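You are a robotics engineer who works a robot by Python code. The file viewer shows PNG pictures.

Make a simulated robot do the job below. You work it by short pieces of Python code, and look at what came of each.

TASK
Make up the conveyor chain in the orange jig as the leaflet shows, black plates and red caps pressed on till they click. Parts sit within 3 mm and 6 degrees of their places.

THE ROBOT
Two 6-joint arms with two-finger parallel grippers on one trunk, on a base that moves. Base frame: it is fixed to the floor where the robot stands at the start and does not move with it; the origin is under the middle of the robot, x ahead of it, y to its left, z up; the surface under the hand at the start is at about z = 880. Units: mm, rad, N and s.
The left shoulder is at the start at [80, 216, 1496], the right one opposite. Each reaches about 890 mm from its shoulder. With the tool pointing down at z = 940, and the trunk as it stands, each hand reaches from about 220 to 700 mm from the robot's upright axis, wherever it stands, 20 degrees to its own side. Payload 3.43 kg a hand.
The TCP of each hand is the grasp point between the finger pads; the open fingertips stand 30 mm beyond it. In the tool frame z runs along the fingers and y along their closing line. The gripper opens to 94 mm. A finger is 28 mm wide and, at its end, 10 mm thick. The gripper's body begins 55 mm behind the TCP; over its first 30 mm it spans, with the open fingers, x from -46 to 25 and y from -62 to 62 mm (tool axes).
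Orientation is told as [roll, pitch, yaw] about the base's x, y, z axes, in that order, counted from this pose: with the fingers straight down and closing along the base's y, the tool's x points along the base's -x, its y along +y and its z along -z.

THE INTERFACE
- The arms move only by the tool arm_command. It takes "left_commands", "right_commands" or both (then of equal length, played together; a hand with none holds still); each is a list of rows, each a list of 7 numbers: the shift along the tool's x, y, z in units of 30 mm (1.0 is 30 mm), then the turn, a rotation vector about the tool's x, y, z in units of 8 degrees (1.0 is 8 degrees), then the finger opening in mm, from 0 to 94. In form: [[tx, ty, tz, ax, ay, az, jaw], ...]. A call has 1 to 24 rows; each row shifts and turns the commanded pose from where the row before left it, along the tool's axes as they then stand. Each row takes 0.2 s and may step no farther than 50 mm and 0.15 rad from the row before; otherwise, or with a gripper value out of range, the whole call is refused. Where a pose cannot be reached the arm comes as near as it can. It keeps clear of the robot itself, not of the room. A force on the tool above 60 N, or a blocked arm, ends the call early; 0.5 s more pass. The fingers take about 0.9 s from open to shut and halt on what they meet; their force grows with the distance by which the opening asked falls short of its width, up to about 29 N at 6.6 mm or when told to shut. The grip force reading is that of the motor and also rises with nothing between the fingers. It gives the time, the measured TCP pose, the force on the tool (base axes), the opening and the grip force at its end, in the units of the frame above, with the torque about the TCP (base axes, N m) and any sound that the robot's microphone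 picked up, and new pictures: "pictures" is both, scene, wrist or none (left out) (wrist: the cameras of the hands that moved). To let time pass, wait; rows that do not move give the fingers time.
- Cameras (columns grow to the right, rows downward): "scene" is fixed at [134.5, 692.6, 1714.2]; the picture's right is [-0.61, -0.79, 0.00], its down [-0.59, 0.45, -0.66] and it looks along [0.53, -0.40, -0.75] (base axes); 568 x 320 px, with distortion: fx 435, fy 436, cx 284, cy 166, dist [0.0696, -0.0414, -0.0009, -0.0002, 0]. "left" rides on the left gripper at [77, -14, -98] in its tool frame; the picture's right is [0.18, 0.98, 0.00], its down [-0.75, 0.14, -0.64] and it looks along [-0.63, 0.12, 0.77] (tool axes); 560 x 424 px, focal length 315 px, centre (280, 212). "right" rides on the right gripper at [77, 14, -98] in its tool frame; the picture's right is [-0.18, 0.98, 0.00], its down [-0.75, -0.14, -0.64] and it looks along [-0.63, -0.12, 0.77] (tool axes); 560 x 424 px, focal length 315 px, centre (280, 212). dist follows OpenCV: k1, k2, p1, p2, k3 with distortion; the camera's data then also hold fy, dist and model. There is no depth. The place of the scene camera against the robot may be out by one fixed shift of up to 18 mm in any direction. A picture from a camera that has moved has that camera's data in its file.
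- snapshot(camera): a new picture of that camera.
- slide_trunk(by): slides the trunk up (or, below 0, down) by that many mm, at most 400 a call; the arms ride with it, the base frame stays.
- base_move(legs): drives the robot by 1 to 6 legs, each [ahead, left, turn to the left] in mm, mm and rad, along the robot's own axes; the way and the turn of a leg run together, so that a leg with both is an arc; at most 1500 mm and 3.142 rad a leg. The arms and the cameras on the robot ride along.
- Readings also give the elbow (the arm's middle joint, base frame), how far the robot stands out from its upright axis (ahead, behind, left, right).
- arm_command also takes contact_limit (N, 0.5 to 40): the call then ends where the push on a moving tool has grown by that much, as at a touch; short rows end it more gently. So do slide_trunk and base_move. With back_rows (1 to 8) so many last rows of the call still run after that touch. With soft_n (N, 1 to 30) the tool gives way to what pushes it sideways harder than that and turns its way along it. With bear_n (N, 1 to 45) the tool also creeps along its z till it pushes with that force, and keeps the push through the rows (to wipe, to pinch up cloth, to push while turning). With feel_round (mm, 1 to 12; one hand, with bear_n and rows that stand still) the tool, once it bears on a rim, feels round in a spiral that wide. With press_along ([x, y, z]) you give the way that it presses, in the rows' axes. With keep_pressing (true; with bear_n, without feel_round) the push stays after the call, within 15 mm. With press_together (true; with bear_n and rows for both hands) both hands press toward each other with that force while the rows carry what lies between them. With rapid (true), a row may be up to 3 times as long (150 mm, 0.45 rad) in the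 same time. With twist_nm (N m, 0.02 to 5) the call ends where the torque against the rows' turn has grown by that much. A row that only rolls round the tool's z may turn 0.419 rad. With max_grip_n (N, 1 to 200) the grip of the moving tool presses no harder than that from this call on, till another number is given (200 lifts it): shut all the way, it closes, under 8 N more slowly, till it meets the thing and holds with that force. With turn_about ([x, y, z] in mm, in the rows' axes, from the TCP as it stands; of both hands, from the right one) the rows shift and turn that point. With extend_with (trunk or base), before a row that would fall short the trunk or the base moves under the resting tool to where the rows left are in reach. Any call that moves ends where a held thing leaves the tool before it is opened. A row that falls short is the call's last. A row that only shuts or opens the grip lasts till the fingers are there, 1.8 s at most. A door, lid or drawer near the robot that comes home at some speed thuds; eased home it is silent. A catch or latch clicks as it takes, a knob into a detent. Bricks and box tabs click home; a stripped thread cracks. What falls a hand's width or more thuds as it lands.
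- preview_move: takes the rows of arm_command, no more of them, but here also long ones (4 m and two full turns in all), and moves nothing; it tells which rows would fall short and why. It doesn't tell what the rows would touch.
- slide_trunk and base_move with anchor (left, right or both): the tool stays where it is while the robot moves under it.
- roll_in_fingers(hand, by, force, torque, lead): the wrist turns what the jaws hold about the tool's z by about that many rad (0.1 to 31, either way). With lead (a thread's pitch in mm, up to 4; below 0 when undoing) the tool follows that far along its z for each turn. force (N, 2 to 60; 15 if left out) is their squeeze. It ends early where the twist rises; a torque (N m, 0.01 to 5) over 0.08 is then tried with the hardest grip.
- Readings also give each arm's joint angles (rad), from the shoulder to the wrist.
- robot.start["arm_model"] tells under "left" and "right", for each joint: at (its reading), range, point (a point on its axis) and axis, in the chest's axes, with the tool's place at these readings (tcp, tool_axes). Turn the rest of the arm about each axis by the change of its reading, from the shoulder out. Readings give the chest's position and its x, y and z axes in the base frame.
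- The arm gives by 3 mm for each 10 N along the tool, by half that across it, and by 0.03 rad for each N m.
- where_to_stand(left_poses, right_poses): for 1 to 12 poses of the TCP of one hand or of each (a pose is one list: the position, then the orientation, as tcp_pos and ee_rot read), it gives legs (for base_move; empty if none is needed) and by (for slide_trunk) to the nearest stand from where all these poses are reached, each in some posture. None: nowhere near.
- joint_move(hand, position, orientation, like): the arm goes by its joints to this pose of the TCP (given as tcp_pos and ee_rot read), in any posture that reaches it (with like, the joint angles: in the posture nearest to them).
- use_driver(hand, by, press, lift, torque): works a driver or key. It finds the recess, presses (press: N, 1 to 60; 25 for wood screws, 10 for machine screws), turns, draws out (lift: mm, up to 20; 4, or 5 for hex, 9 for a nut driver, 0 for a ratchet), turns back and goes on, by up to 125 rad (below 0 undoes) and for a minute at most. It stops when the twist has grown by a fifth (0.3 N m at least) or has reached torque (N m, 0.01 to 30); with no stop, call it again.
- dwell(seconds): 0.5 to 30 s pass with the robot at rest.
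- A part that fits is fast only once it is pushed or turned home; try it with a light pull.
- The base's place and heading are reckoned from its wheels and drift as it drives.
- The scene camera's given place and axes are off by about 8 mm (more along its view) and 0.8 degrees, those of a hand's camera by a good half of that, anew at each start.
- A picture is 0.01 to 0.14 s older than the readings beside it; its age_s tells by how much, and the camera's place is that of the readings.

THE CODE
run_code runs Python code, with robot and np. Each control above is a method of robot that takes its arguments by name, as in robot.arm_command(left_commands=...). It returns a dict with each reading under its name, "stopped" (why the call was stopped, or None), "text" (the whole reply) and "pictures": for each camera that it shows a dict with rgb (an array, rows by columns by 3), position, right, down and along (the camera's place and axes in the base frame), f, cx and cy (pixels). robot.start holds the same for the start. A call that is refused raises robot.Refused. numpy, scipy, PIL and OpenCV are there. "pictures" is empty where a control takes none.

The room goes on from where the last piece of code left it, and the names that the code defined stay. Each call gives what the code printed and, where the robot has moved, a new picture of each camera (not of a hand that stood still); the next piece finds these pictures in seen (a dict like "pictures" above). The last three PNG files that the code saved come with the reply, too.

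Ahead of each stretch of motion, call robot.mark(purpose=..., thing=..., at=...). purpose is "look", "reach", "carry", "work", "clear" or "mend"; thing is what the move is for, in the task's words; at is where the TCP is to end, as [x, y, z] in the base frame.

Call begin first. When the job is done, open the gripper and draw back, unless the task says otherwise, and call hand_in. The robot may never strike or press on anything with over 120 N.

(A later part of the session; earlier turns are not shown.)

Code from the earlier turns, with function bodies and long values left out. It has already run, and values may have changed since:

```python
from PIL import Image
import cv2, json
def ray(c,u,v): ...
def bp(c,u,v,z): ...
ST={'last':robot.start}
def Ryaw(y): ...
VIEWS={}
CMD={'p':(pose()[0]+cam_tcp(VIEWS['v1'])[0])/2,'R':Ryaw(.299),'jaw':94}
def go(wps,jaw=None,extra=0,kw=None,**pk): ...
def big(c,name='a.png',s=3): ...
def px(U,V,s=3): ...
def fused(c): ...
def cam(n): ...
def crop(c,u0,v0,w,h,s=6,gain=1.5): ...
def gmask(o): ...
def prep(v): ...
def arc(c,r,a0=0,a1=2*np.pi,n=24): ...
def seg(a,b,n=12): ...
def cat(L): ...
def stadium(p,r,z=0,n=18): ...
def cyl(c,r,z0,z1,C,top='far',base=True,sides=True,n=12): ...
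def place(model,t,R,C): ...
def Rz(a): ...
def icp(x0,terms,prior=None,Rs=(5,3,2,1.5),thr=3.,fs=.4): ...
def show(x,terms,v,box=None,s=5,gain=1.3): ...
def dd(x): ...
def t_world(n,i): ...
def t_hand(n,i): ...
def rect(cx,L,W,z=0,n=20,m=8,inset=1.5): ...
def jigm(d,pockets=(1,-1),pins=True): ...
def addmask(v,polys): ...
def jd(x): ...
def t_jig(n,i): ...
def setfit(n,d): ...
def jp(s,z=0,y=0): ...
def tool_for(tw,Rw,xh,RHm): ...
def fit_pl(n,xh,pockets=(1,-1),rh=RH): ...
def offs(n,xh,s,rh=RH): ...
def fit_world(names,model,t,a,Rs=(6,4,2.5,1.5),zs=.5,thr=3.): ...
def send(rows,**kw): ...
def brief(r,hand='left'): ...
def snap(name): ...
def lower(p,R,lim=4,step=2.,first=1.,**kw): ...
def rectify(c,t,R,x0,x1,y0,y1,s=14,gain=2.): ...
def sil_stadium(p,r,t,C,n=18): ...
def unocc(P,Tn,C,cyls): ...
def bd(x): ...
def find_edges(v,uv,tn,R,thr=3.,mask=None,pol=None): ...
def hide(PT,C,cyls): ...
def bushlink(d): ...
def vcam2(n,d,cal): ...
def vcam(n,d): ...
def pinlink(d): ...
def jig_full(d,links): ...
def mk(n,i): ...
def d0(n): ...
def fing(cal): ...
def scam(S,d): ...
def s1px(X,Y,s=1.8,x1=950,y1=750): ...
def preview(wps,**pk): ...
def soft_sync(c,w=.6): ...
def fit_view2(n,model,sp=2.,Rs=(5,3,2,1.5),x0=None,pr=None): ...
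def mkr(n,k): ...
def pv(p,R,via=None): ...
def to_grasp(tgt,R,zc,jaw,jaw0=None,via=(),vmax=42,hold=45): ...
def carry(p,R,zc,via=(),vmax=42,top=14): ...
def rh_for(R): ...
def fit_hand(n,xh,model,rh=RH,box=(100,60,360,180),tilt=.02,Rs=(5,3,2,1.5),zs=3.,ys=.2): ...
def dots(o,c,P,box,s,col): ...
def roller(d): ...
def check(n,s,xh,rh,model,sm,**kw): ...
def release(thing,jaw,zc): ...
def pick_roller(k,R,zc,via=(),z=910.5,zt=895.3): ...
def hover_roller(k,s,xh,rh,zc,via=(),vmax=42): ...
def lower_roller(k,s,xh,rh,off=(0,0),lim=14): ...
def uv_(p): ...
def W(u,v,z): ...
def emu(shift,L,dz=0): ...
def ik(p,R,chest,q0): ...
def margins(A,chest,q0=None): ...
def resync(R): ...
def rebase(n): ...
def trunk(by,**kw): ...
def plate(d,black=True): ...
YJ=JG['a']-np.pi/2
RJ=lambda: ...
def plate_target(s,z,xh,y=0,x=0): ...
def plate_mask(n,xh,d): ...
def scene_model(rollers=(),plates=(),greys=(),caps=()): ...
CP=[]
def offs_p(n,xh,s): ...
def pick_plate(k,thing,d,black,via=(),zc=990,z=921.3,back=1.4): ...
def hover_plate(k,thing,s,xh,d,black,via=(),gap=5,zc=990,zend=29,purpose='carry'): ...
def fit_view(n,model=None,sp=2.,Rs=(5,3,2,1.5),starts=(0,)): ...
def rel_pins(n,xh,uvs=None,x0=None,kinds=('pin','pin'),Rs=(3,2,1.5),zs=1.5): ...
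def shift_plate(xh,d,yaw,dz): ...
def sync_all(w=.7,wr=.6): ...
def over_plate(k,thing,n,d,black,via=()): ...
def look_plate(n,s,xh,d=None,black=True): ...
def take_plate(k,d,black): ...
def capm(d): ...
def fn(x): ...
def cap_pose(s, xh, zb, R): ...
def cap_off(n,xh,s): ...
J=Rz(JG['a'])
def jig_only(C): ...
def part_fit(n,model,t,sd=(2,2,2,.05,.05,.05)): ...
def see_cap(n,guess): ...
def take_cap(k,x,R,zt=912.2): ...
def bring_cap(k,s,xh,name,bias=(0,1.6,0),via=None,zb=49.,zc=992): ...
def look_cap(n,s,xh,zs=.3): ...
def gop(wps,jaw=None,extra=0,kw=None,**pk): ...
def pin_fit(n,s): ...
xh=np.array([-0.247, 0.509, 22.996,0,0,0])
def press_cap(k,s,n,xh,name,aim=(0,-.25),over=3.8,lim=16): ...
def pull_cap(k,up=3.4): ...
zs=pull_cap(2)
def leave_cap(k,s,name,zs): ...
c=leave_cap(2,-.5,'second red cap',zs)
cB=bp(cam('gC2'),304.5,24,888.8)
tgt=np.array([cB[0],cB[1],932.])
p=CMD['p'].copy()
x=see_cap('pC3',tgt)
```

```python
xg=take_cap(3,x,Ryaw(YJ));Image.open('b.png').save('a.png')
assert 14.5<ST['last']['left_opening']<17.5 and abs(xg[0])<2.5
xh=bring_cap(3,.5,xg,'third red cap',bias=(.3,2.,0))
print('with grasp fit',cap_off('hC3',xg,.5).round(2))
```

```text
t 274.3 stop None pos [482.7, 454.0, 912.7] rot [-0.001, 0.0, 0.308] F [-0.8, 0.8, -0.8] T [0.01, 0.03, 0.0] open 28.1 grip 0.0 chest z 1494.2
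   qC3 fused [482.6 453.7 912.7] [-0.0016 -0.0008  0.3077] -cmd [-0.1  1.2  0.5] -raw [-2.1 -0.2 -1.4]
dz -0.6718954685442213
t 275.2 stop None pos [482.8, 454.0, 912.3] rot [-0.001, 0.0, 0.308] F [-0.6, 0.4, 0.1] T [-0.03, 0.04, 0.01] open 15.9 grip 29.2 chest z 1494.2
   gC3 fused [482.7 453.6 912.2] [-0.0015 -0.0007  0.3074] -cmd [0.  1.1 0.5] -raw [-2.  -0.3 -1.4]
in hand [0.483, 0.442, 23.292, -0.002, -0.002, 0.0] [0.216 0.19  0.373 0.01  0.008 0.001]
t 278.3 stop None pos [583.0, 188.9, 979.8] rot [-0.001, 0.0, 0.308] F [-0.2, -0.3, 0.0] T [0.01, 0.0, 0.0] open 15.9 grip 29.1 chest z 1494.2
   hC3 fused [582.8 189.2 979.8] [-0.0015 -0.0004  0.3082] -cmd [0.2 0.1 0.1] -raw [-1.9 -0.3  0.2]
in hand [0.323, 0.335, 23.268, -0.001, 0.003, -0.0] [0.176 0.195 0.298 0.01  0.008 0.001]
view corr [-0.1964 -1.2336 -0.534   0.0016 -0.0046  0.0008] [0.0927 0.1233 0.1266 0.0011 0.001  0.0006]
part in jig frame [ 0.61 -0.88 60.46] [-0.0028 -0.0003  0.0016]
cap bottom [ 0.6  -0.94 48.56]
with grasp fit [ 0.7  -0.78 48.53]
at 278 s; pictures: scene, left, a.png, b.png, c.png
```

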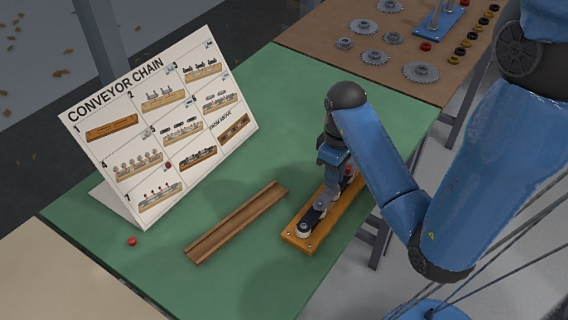

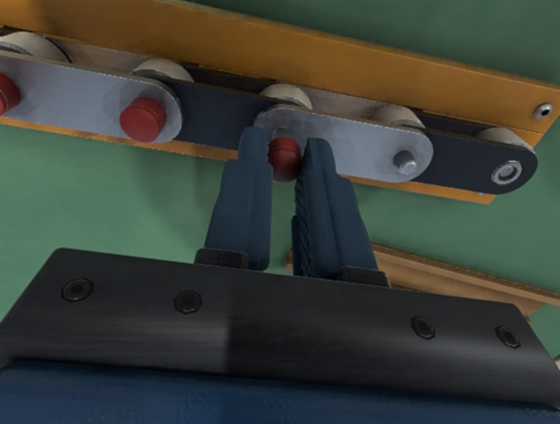

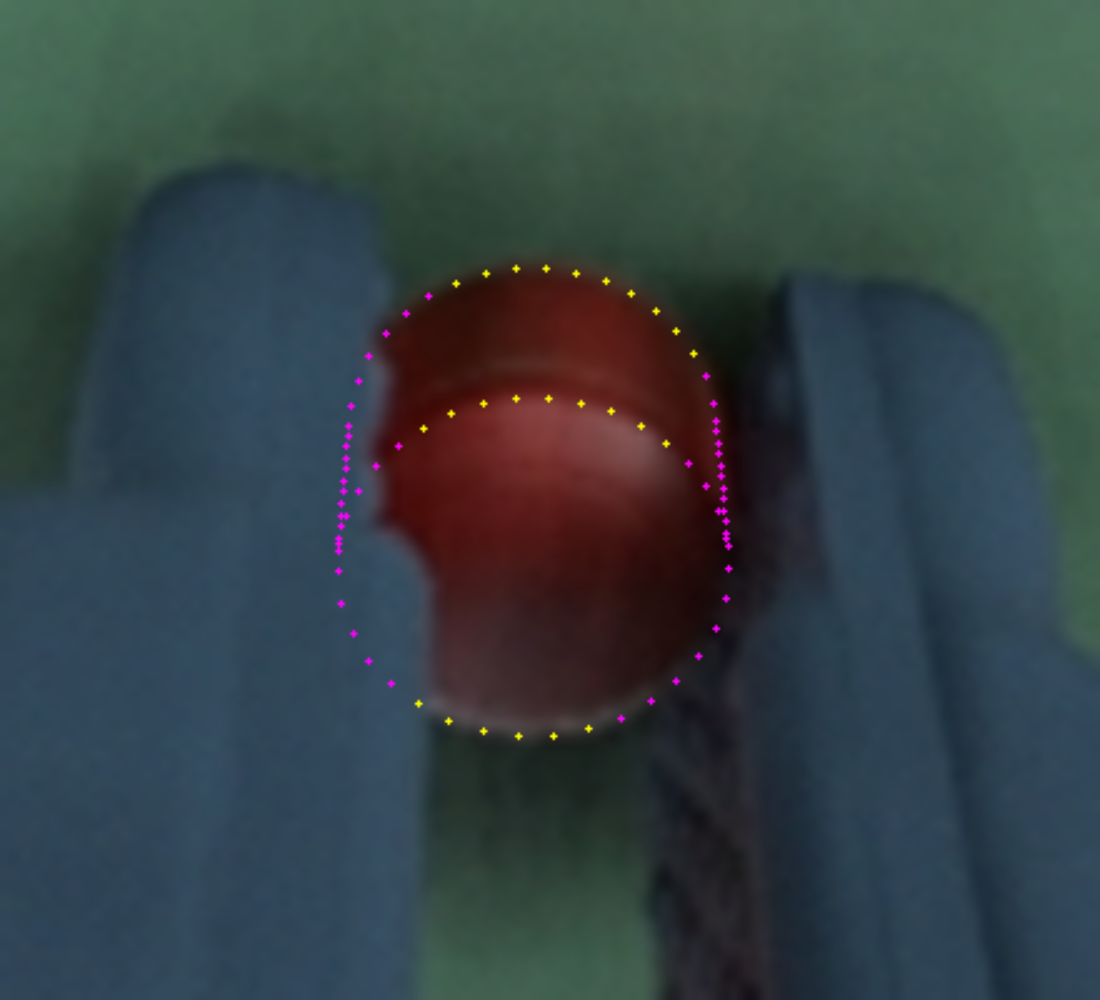

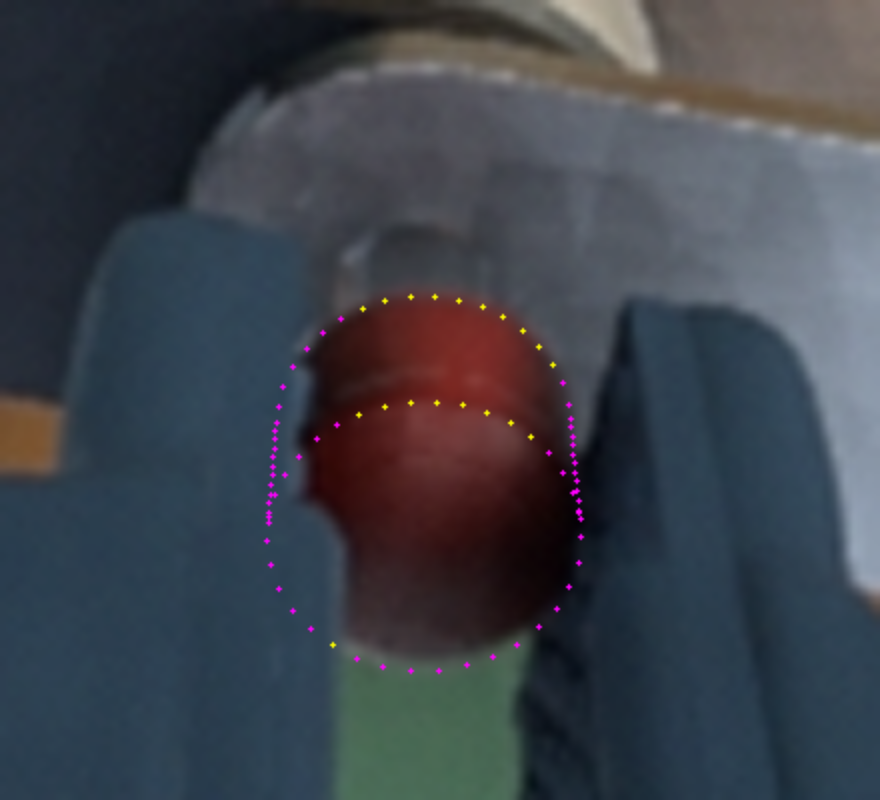

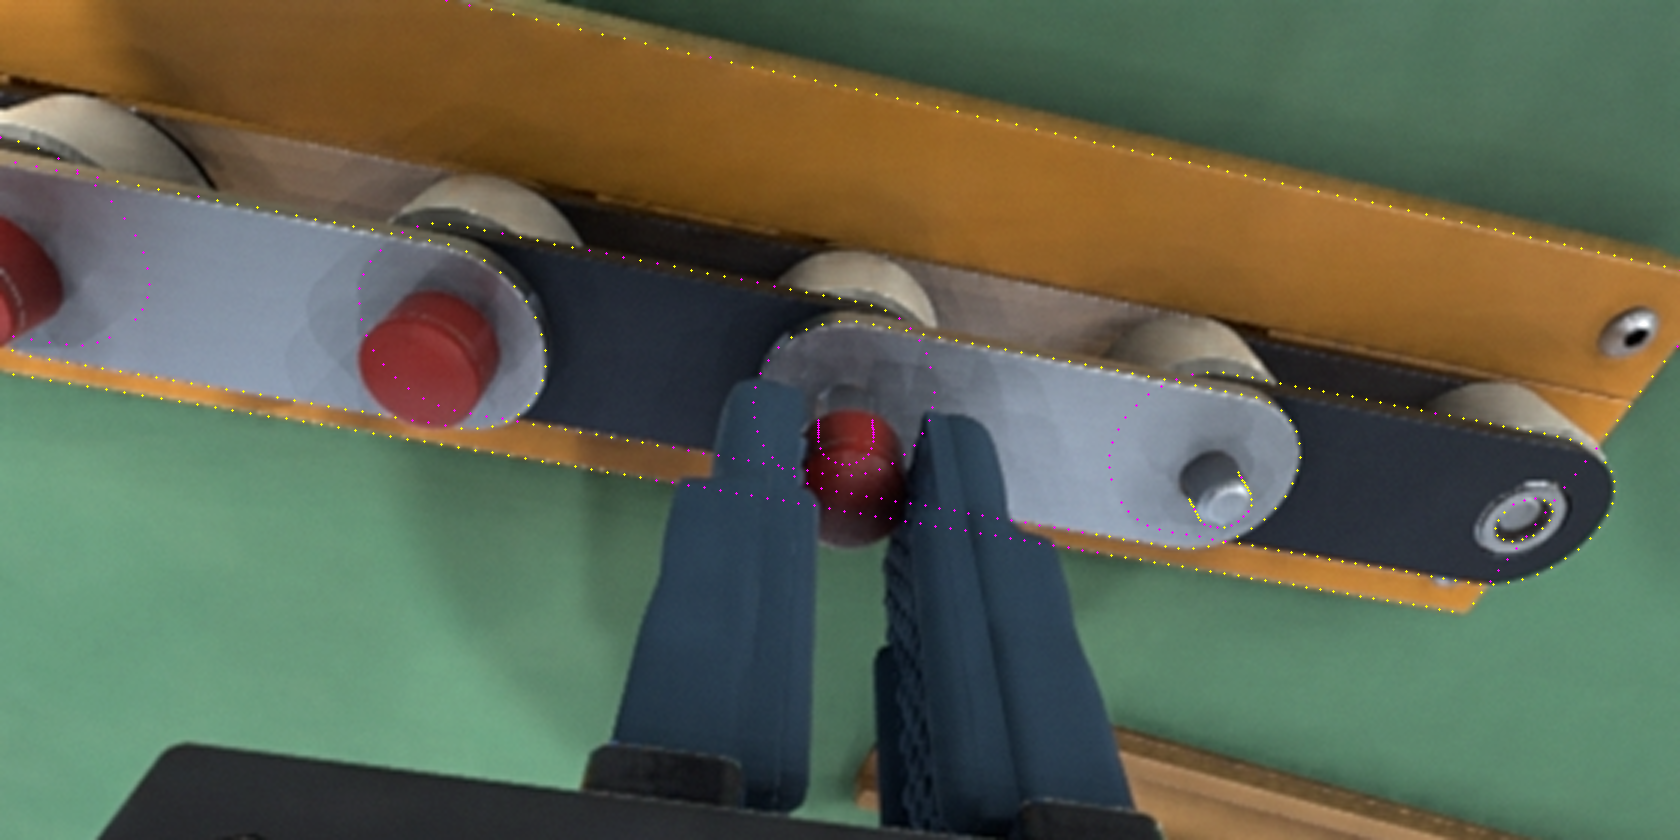

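```python
r=press_cap(3,.5,'hC3',xg,'third red cap',aim=(0.1,-.1),over=4.4)
if 'snap' in r['text']: zs=pull_cap(3)
```

```text
t 280.4 stop None pos [582.8, 189.4, 966.9] rot [-0.001, -0.002, 0.308] F [-0.8, 1.3, 13.0] T [0.03, 0.07, -0.01] open 15.9 grip 28.8 chest z 1496.3
   >> heard: snap
   jC3 fused [583.3 189.2 967. ] [-0.0016 -0.0026  0.3078] -cmd [1.2 0.8 5.2] -raw [-0.9  0.3  5.3]
in hand [0.453, 0.459, 23.225, -0.001, 0.006, -0.0] [0.313 0.199 0.593 0.009 0.008 0.001]
view corr [-1.315  -1.7276 -0.876   0.0018 -0.0012  0.0021] [0.0805 0.1212 0.1076 0.001  0.0011 0.0006]
part in jig frame [ 0.43  0.06 47.38] [ 0.0012 -0.0019  0.0025]
cap bottom [ 0.42  0.   35.48]
t 281.7 stop None pos [583.7, 189.2, 966.7] rot [-0.003, 0.0, 0.308] F [-0.6, 0.0, -6.7] T [-0.05, 0.01, 0.0] open 15.9 grip 29.2 chest z 1493.9
   kC3 fused [582.6 189.2 966.9] [-0.0032 -0.0006  0.3076] -cmd [ 0.4  0.9 -3.5] -raw [-1.7  0.4 -3.4]
at 282 s; pictures: scene, left, b.png, c.png, a.png
```

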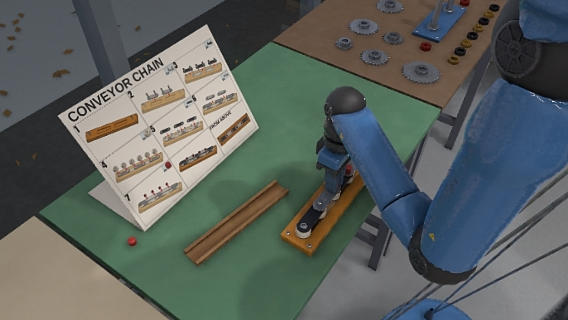

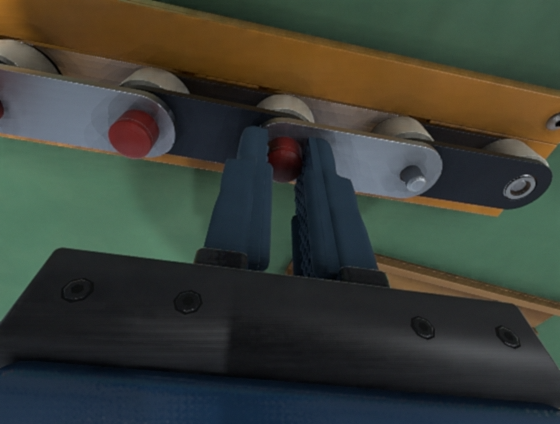

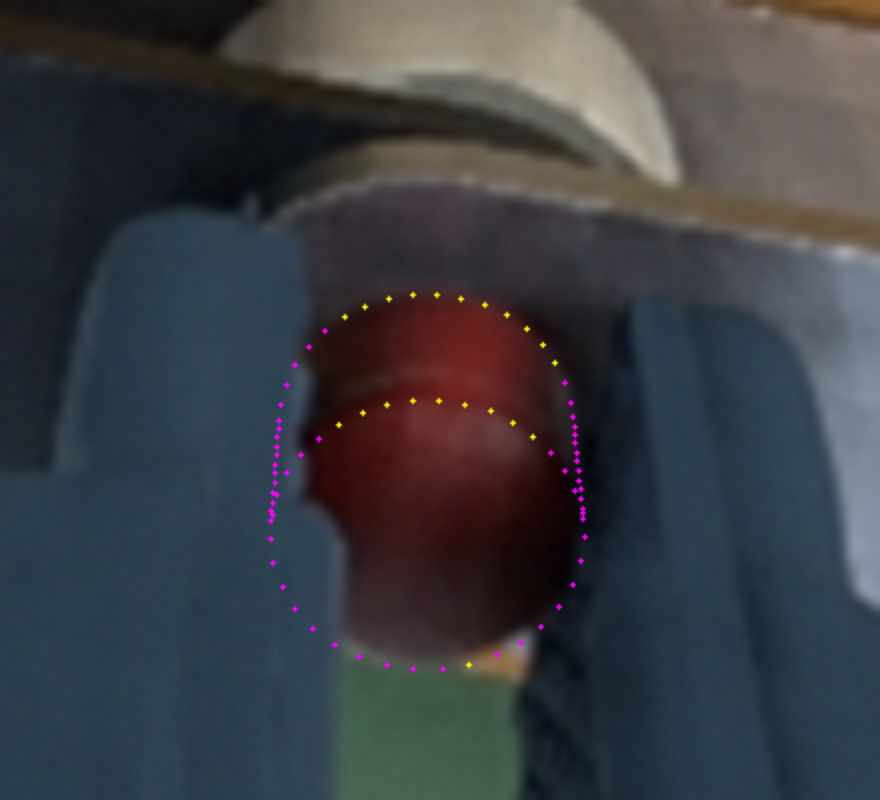

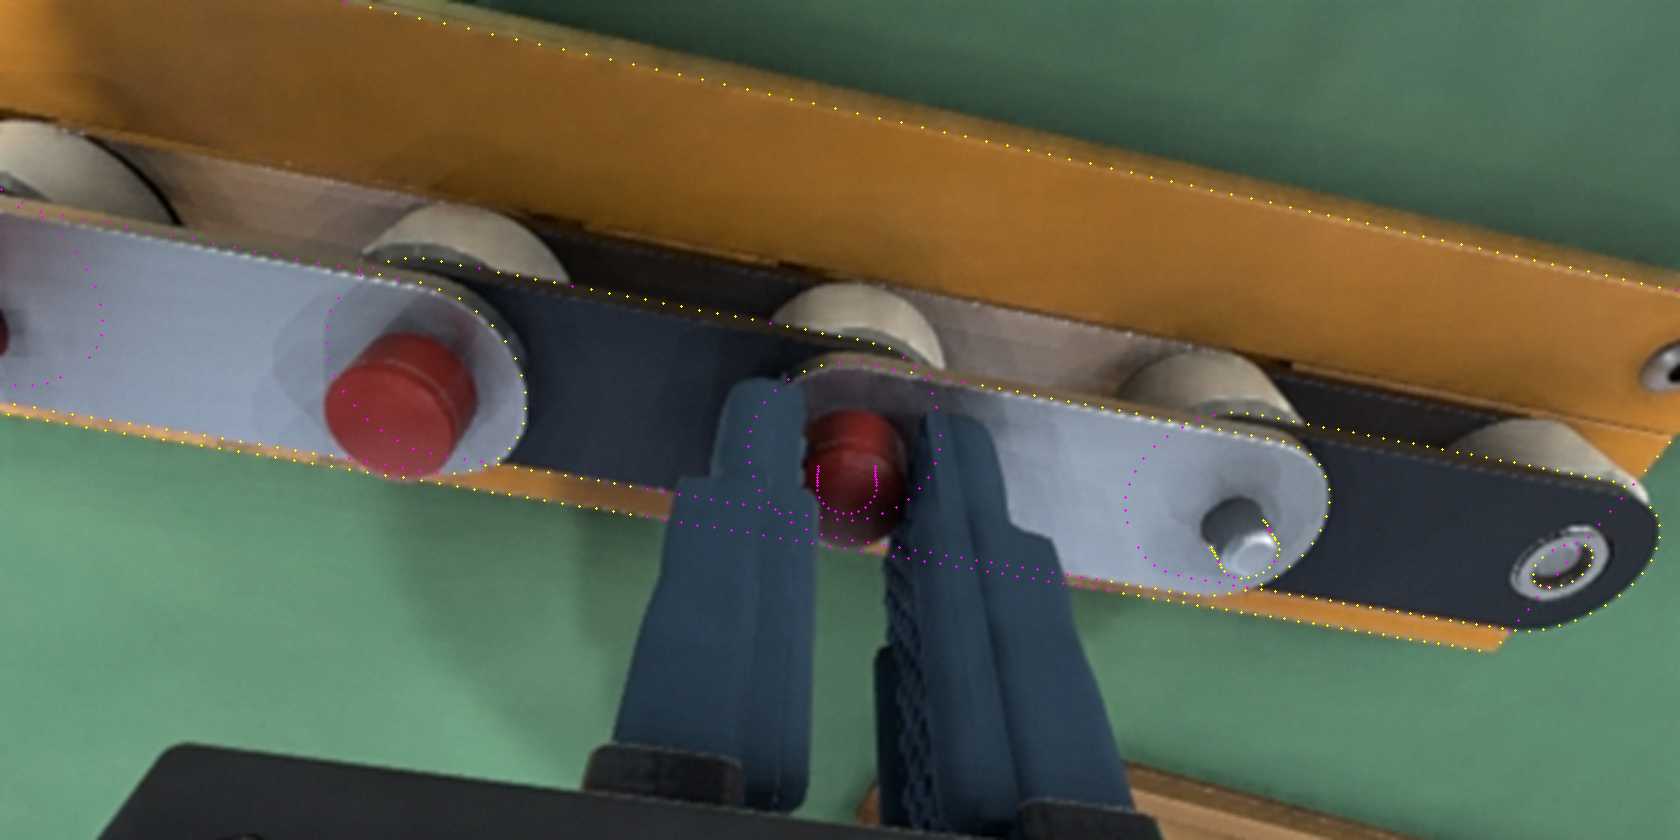

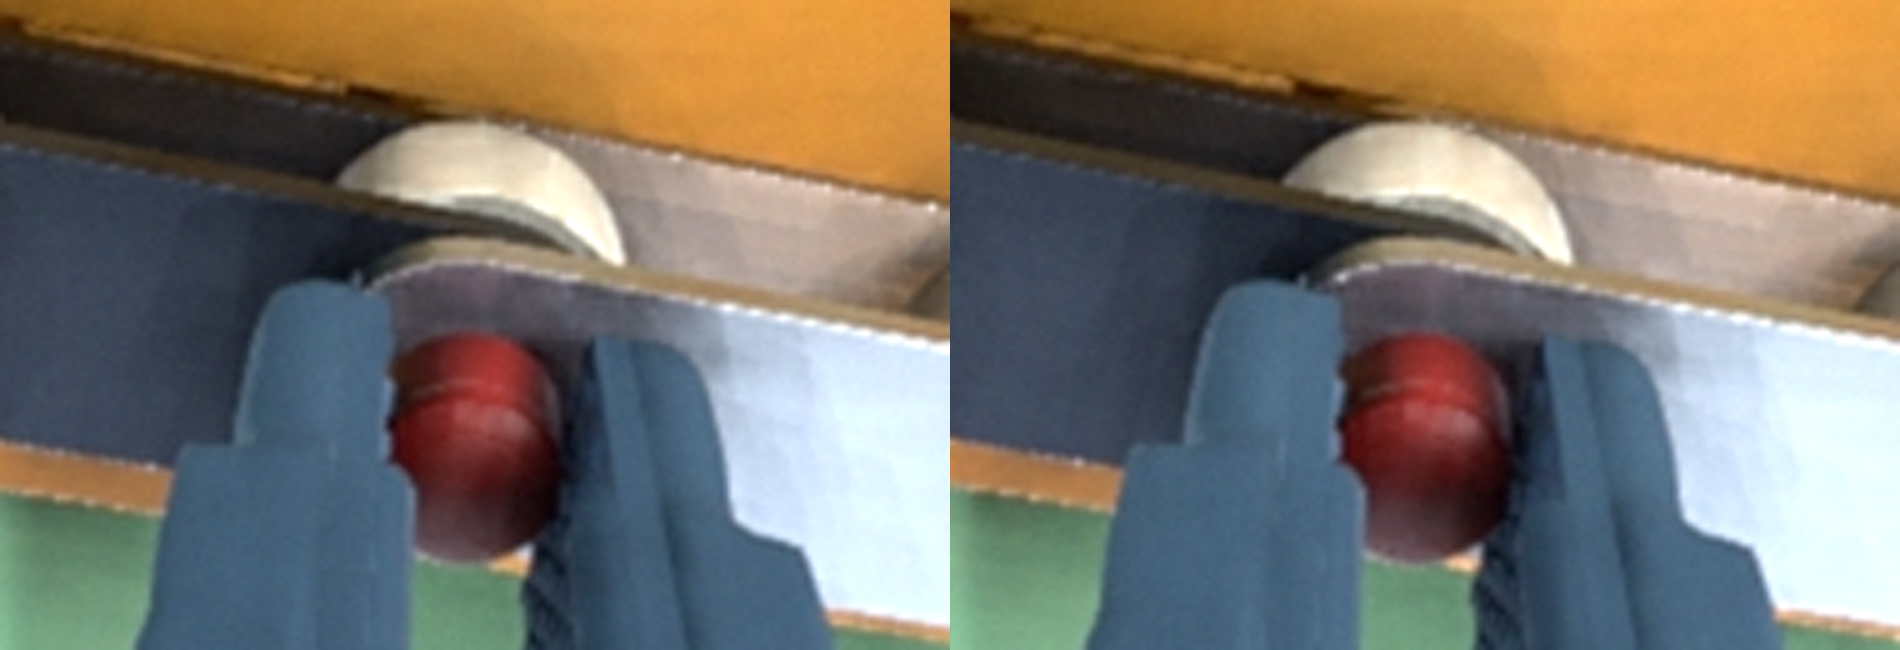

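```python
c=leave_cap(3,.5,'third red cap',zs);big(c,'a.png')
cD=np.array([758.5,613.5])
for yaw in(YJ,YJ-.3,YJ-.55):
    for z in(912,):
        p=CMD['p'].copy()
        print('yaw',round(yaw,2));preview([[p[0],p[1],995],[cD[0],cD[1],995],(np.r_[cD,z],Ryaw(yaw))],rad=22,ori=(.1,.8),acc=11)
        print(robot.where_to_stand(left_poses=[[*map(float,cD),float(z),0,0,float(yaw)],[562.,249.,990.,0,0,float(YJ)],[562.,249.,965.,0,0,float(YJ)]])['text'])
print(ST['last']['text'])
Image.fromarray(cv2.resize(seen['scene']['rgb'][150:300,60:260],None,fx=8,fy=8,interpolation=cv2.INTER_CUBIC)).save('b.png')
```

```text
t 282.5 stop None pos [583.1, 189.2, 966.7] rot [-0.003, -0.002, 0.308] F [1.0, -0.2, 3.5] T [0.0, 0.03, -0.02] open 15.9 grip 29.0 chest z 1495.8
t 283.3 stop None pos [583.5, 190.1, 965.6] rot [-0.003, -0.002, 0.308] F [0.2, -0.2, -0.4] T [-0.02, 0.0, 0.01] open 29.7 grip 0.0 chest z 1495.7
   rC3 fused [582.5 189.9 965.8] [-0.0028 -0.0023  0.308 ] -cmd [-0.1  0.4  0.1] -raw [-1.7  1.1 -0.1]
yaw 0.31
PREVIEW left hand would fall short: row 15, 16, 17 (row 15: the arm is stretched; short by 16.0 mm and 0.0 rad; the last pose is in reach with the trunk moved by -50.0 mm; with extend_with the robot looks for a place from which the rows are in reach)
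legs: [[150.0, 75.0, 0.0]]
by: 0.0
yaw 0.01
PREVIEW left hand would fall short: row 15, 16, 17 (row 15: the arm is stretched; short by 17.0 mm and 0.0 rad; the last pose is in reach with the trunk moved by -50.0 mm; with extend_with the robot looks for a place from which the rows are in reach)
legs: [[150.0, 75.0, 0.0]]
by: 0.0
yaw -0.24
PREVIEW left hand would fall short: row 15, 16, 17 (row 15: the arm is stretched; short by 17.0 mm and 0.0 rad; the last pose is in reach with the trunk moved by -50.0 mm; with extend_with the robot looks for a place from which the rows are in reach)
legs: [[150.0, 75.0, 0.0]]
by: 0.0
time: 283.3
left_tcp_pos: [583.5, 190.1, 965.6]
left_ee_rot: [-0.003, -0.002, 0.308]
left_wrist_force: [0.2, -0.2, -0.4]
left_mean force: [0.2, -0.52, 0.76]
left_torque: [-0.02, 0.0, 0.01]
left_opening: 29.7
left_gripper_force: 0.0
left_joint angles: [-0.248, -0.093, 0.0, 1.901, 0.002, -1.806, 0.553]
left_elbow: [270.1, 270.8, 1132.8]
right_tcp_pos: [390.0, -427.4, 999.2]
right_ee_rot: [0.0, 0.0, 0.005]
right_wrist_force: [-0.4, -0.5, 0.4]
right_mean force: [-0.04, 0.15, 0.2]
right_torque: [0.01, 0.0, 0.02]
right_opening: 94.0
right_gripper_force: 0.1
right_joint angles: [1.148, -0.161, 0.0, 2.075, 0.0, -1.915, -1.148]
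right_elbow: [260.0, -145.0, 1132.4]
left joints allow a turn about the tool's z of: [3.491, -2.443]
trunk travel left (down, up): [-827.0, 13.0]
robot x, y, heading: [188.8, 55.3, 0.006]
stands out: [440.0, 377.0, 357.0, 542.0]
chest position: [192.1, 53.0, 1495.7]
chest axes: [[1.0, 0.0026, -0.0001], [-0.0026, 1.0, -0.0001], [0.0001, 0.0001, 1.0]]
at 283 s; pictures: scene, left, a.png, b.png
```

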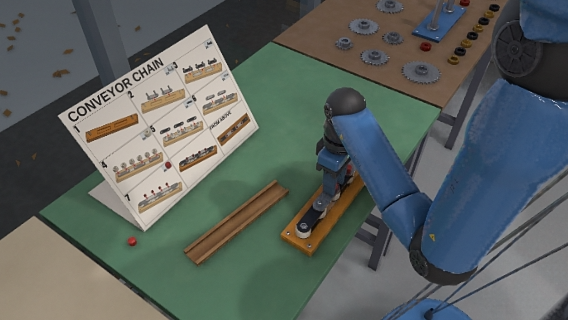

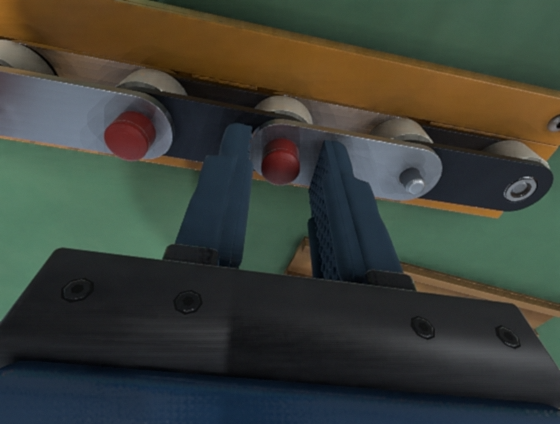

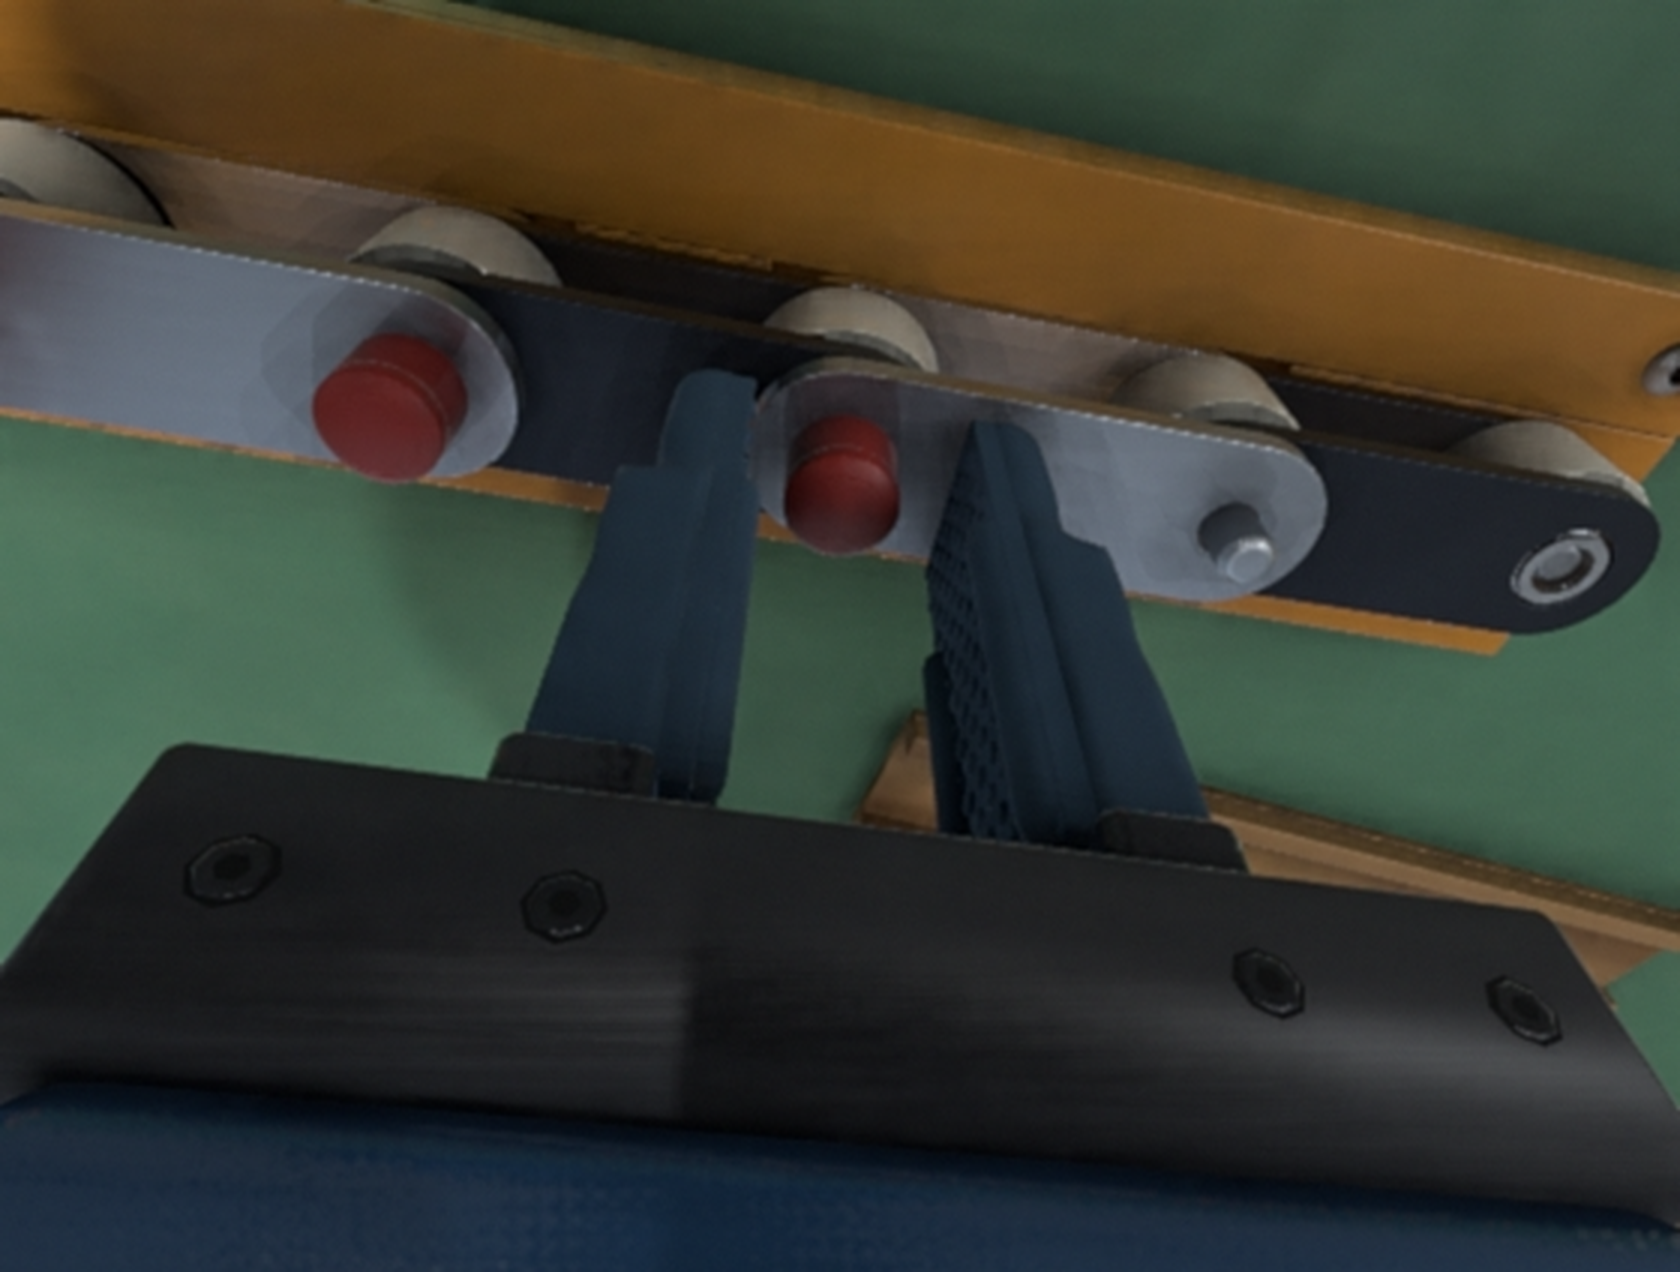

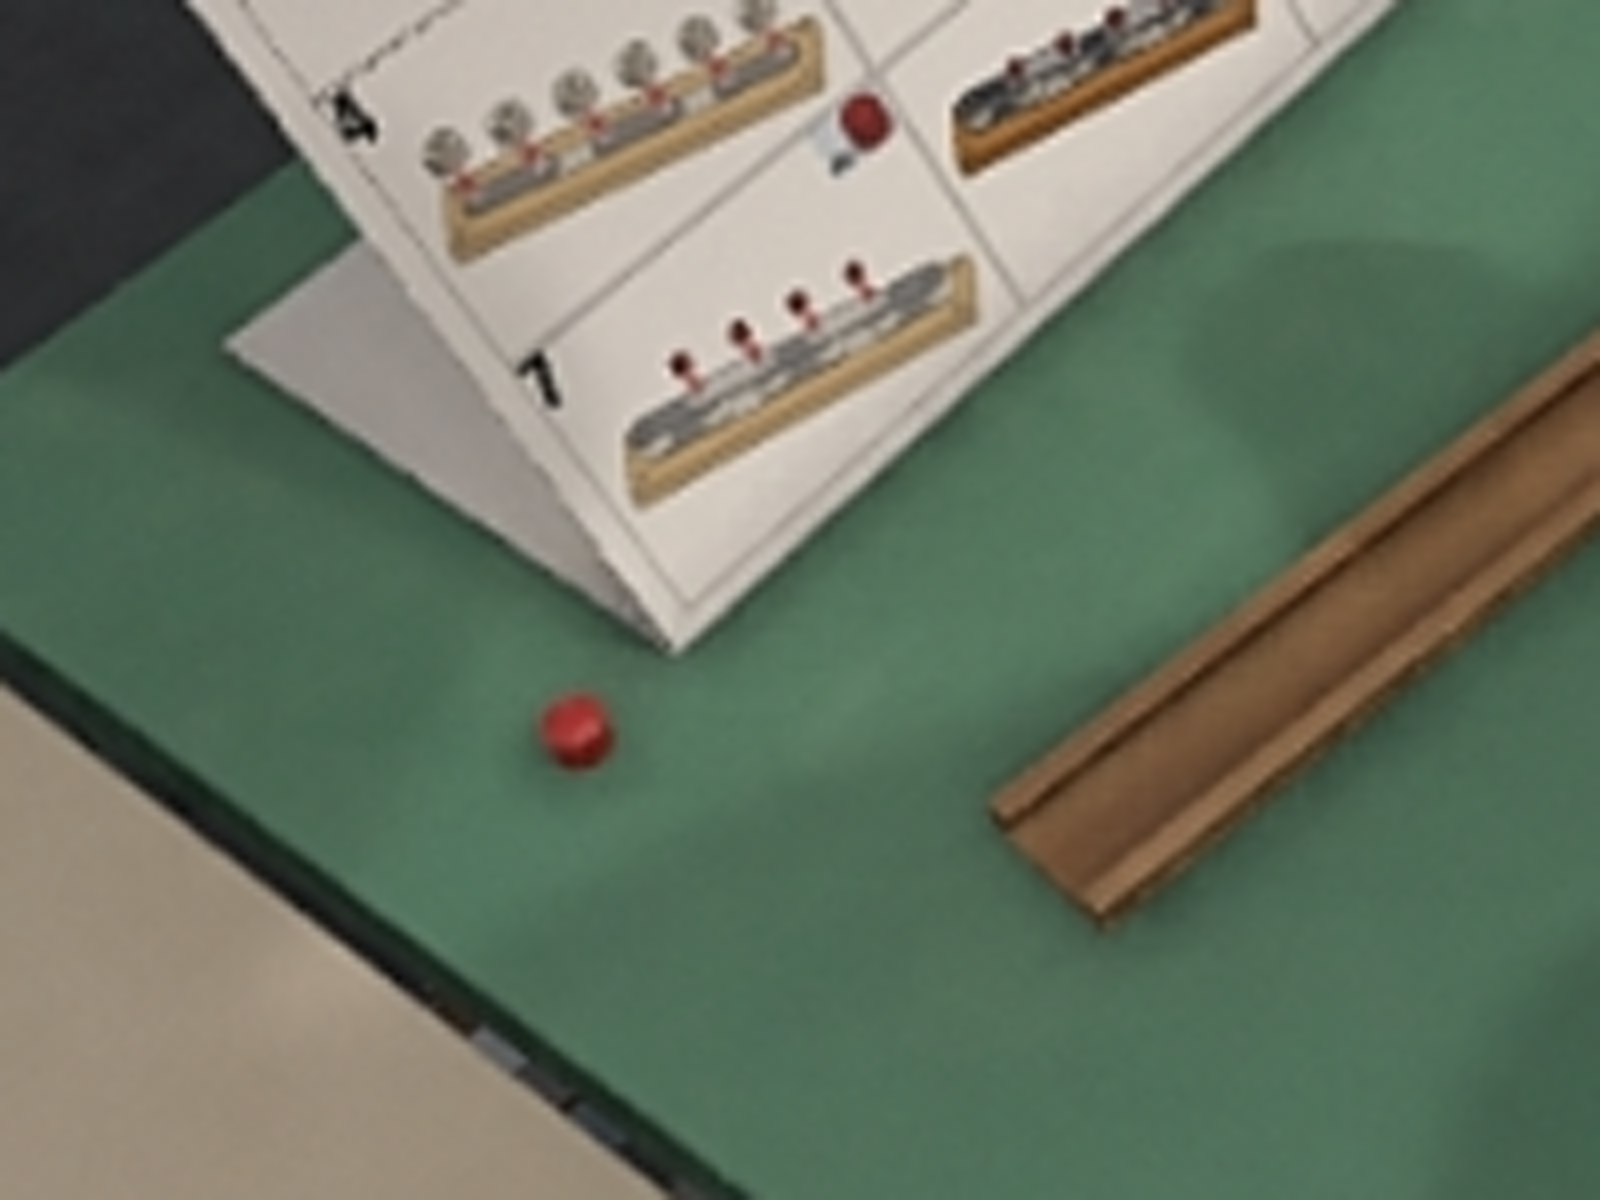

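```python
sc=seen['scene'];print({k:v for k,v in sc.items() if k!='rgb'})
K=np.array([[sc['f'],0,sc['cx']],[0,sc.get('fy',sc['f']),sc['cy']],[0,0,1.]]);D=np.array(sc['dist'],float)
def sray(u,v):
    a=cv2.undistortPoints(np.array([[[u,v]]],float),K,D)[0,0]
    return np.array(sc['right'])*a[0]+np.array(sc['down'])*a[1]+np.array(sc['along'])
def sbp(u,v,z):
    d=sray(u,v);p=np.array(sc['position']);return p+d*(z-p[2])/d[2]
capS=sbp(60+577/8,150+732/8,884);off=np.r_[cD-capS[:2],0];print('cap',capS,off)
FL=sbp(60+675/8,150+655/8,878)+off;RL=sbp(60+225/8,150+347/8,878)+off;FR=sbp(258.5,128,878)+off
print(FL,RL,FR)
u=(FR-FL)/np.linalg.norm(FR-FL);nb=np.array([-u[1],u[0],0]);nb*=np.sign(nb[0])
d=sray(57,117);p0=np.array(sc['position'])+off;TL=p0+d*((FL-p0)@u)/(d@u);print('TL',TL,'back',(TL-FL)@nb,'up',TL[2]-FL[2])
S=np.array([FL+u*a+(TL-FL)*b for a in np.linspace(0,300,61) for b in np.linspace(0,1,61)])
def clear(p,R,o=32):
    Q=(S-p)@R
    def box(lo,hi): return np.linalg.norm(np.maximum(np.maximum(np.array(lo)-Q,Q-np.array(hi)),0),axis=1).min()
    return np.round([box([-14,-o/2-10,12],[14,o/2+10,33]),box([-17,-o/2-18,-55],[17,o/2+18,14]),box([-46,-62,-85],[25,62,-55]),box([-55,-70,-170],[55,70,-85]),box([50,-45,-140],[105,20,-80]),box([-60,-60,-330],[60,60,-170])],1)
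for yaw in(YJ+.3,YJ,YJ-.3,YJ-.55,YJ-.8):
    print(round(yaw,2),clear(np.r_[cD,912],Ryaw(yaw)),clear(np.r_[cD,1000],Ryaw(yaw)))
```

```text
{'position': array([ 134.6,  692.6, 1714.2]), 'right': array([-0.6075, -0.7944,  0.    ]), 'down': array([-0.5937,  0.454 , -0.6644]), 'along': array([ 0.5278, -0.4036, -0.7474]), 'f': 435.0, 'cx': 284.0, 'cy': 166.0, 'fy': 436.0, 'dist': array([ 0.0696, -0.0414, -0.0009, -0.0002,  0.    ]), 'model': 'radial', 'age_s': 0.055}
cap [747.49755479 643.58025249 884.        ] [ 11.00244521 -30.08025249   0.        ]
[769.67693267 581.06939805 878.        ] [952.45801122 639.11730504 878.        ] [891.47401398 181.57079291 878.        ]
TL [ 909.76753643  623.77950125 1145.0980766 ] back 146.45658119992683 up 267.0980766022517
0.61 [ 7.1  2.8  0.   0.  85.5 33. ] [ 28.8  30.5  31.2  35.9 127.8  75.3]
0.31 [ 8.3  0.4  3.3  9.4 99.3 45.9] [ 32.5  37.8  45.2  51.7 141.6  88.2]
0.01 [  5.4   3.9  10.4  16.4 107.   51.5] [ 38.7  44.9  51.4  57.4 147.9  92.4]
-0.24 [  5.5  10.2  13.2  17.8 110.7  49.5] [ 42.1  47.5  50.6  55.3 148.1  87. ]
-0.49 [ 11.2  14.9  12.7  15.3 111.2  41.2] [ 42.6  46.6  44.4  46.9 143.7  75.2]
at 283 s; pictures: none, as the robot has not moved
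```

```python
YD=-.45
robot.mark(purpose='reach',thing='fourth red cap',at=[758.5,613.5,912.])
p=CMD['p'].copy()
r=gop([[p[0],p[1],1000],(np.r_[cD,1005],Ryaw(YD))],jaw=30,rad=22,ori=('d',45,70),acc=11)
c=snap('oC4');big(c)
print(r['left_joint angles'])
```

```text
t 287.0 stop None pos [759.2, 612.6, 1004.9] rot [0.002, -0.004, -0.444] F [-0.6, -0.3, -0.2] T [0.01, 0.01, -0.01] open 29.7 grip 0.1 chest z 1495.8
   oC4 fused [ 758.4  612.5 1005. ] [ 0.0019 -0.0041 -0.4436] -cmd [-0.1 -1.  -0. ] -raw [-1.3 -0.3 -3.2]
[0.613, 0.777, 0.0, 0.742, 0.002, -1.515, -1.059]
at 287 s; pictures: scene, left, a.png
```

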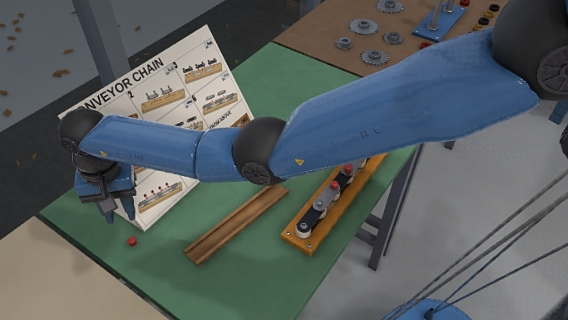

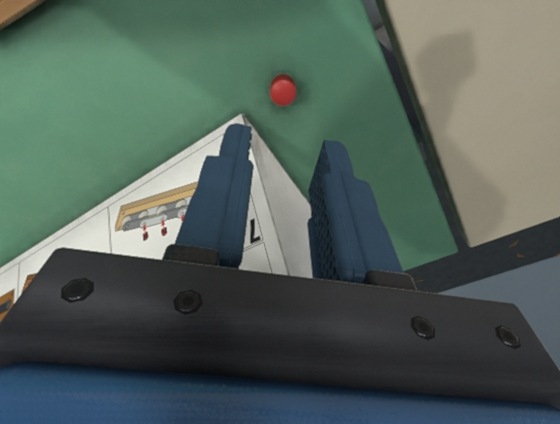

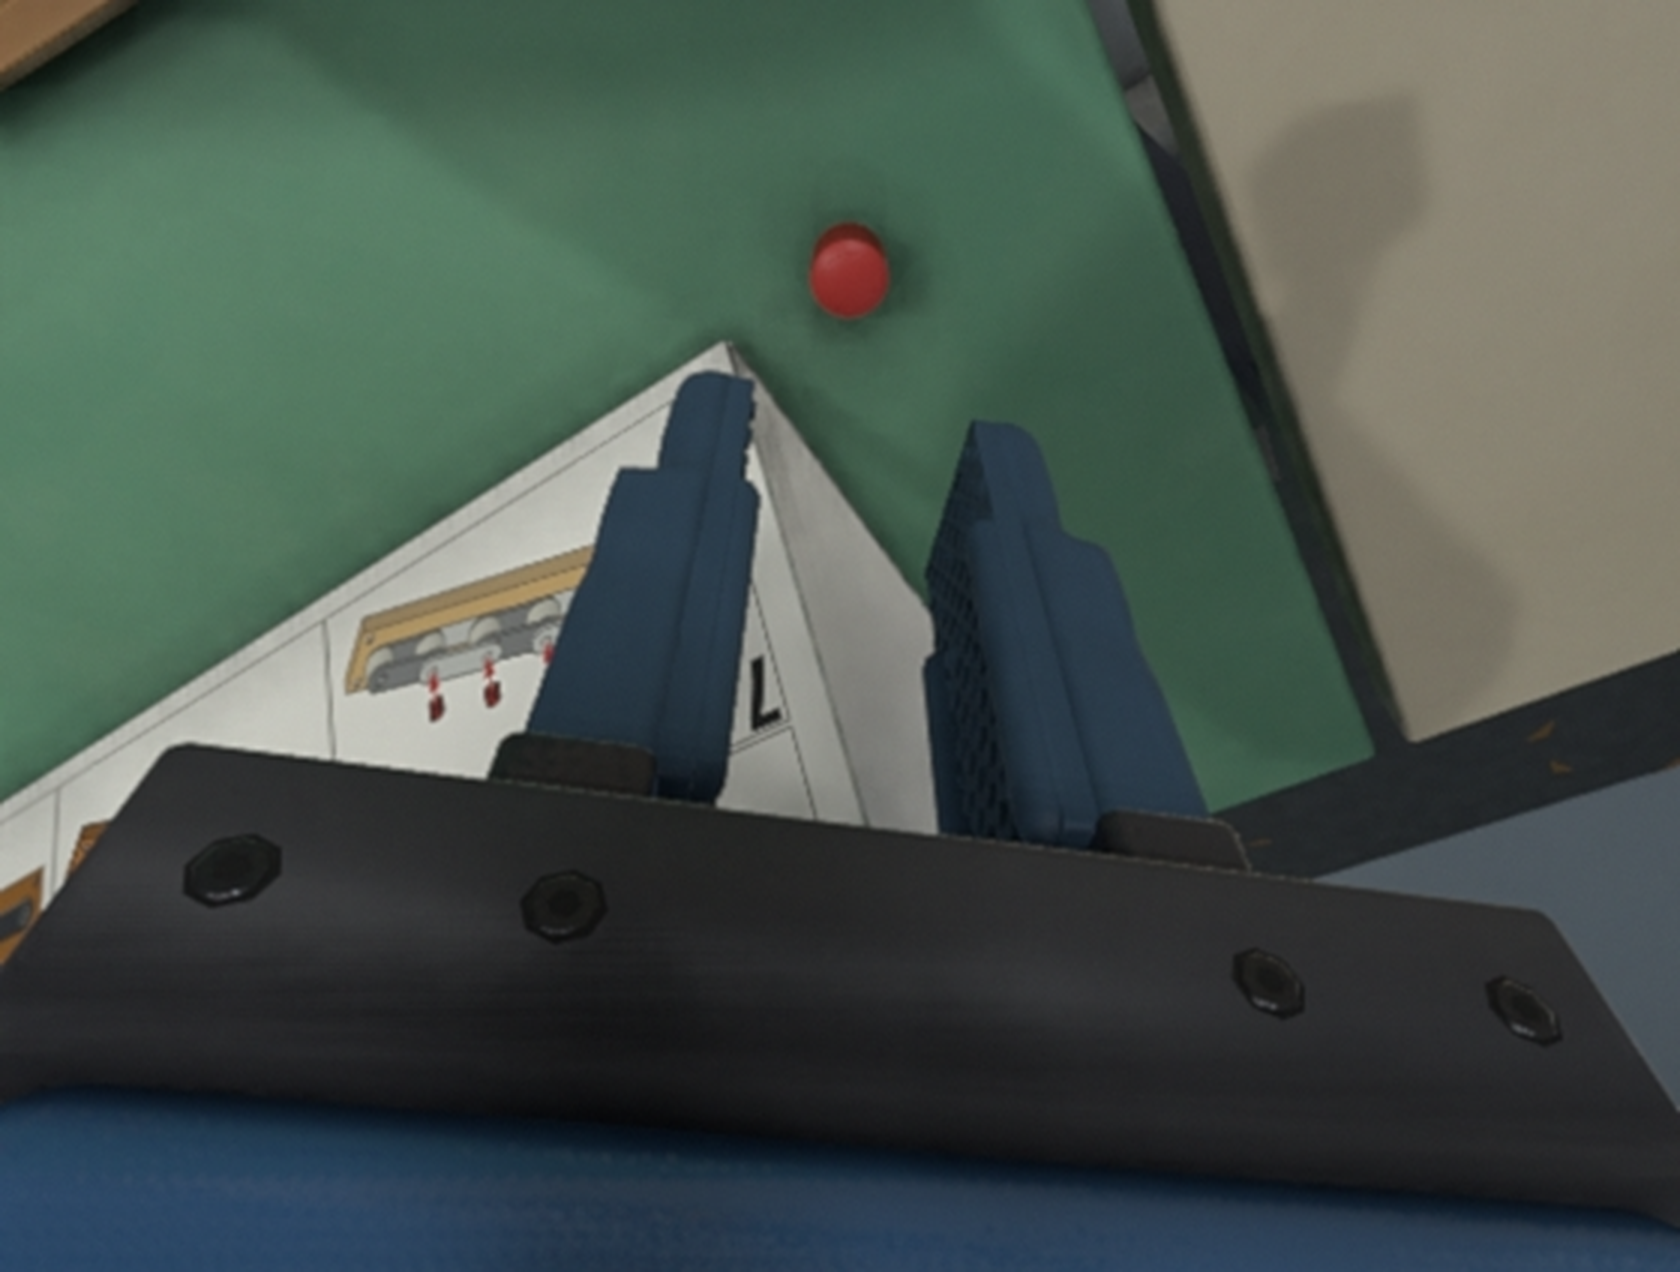

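```python
c=cam('oC4')
t=bp(c,*px(850,278),888.8);f=bp(c,*px(729,342),877.);print(t,f,f-t,FL)
print([bp(c,*px(U,V),877.).round(1) for U,V in((0,803),(925,600))])
# the slanted left edge: where does its ray meet the side plane?
for U,V in((800,570),(868,822)):
    d=ray(c,*px(U,V));p0=np.array(c['position']);q=p0+d*((f-p0)@u)/(d@u);print(q.round(1),'back',((q-f)@nb).round(1),'up',(q[2]-877).round(1))
S0=S.copy();S=S0+(f-FL)
print(clear(np.r_[t[:2],912],Ryaw(YD),28),clear(np.r_[fused(VIEWS['oC4'])[0][:2],932],Ryaw(YD),30))
```

```text
[759.13084485 613.75676163 888.8       ] [770.6604148  580.65840209 877.        ] [ 11.52956994 -33.09835954 -11.8       ] [769.67693267 581.06939805 878.        ]
[array([867.3, 271. , 877. ]), array([860.5, 611.1, 877. ])]
[803.8 590.8 930.2] back 34.6 up 53.2
[829.7 598.7 981.3] back 61.7 up 104.3
[ 11.   15.2  13.9  16.9 112.3  43.9] [ 18.4  22.7  21.5  24.4 119.9  51.5]
at 287 s; pictures: none, as the robot has not moved
```

```python
r=trunk(-75)
x=see_cap('pC4',cD)
print(r['left_joint angles'],r['right_tcp_pos'])
print(preview([(np.r_[x[:2],911],Ryaw(YD))],vmax=8,acc=4))
print(clear(np.r_[x[:2],912],Ryaw(YD),28))
```

```text
t 288.4 stop None pos [758.8, 613.1, 928.2] rot [0.002, -0.002, -0.444] F [0.7, 0.0, -0.8] T [0.02, 0.01, -0.02] open 29.7 grip 0.0 chest z 1419.9
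   pC4 fused [758.5 613.2 928.6] [ 0.0019 -0.0031 -0.4434] -cmd [-0.  -0.3 -1.4] -raw [-1.2  0.4 -4.6]
cap [757.3 614.2 888.8] [758.15 614.   888.61] [0.21 0.08 0.42]
[0.613, 0.78, 0.0, 0.735, 0.002, -1.511, -1.059] [392.2, -427.8, 925.0]
True
[ 12.   16.1  14.9  17.9 113.3  44.9]
at 288 s; pictures: scene, right, left, b.png
```

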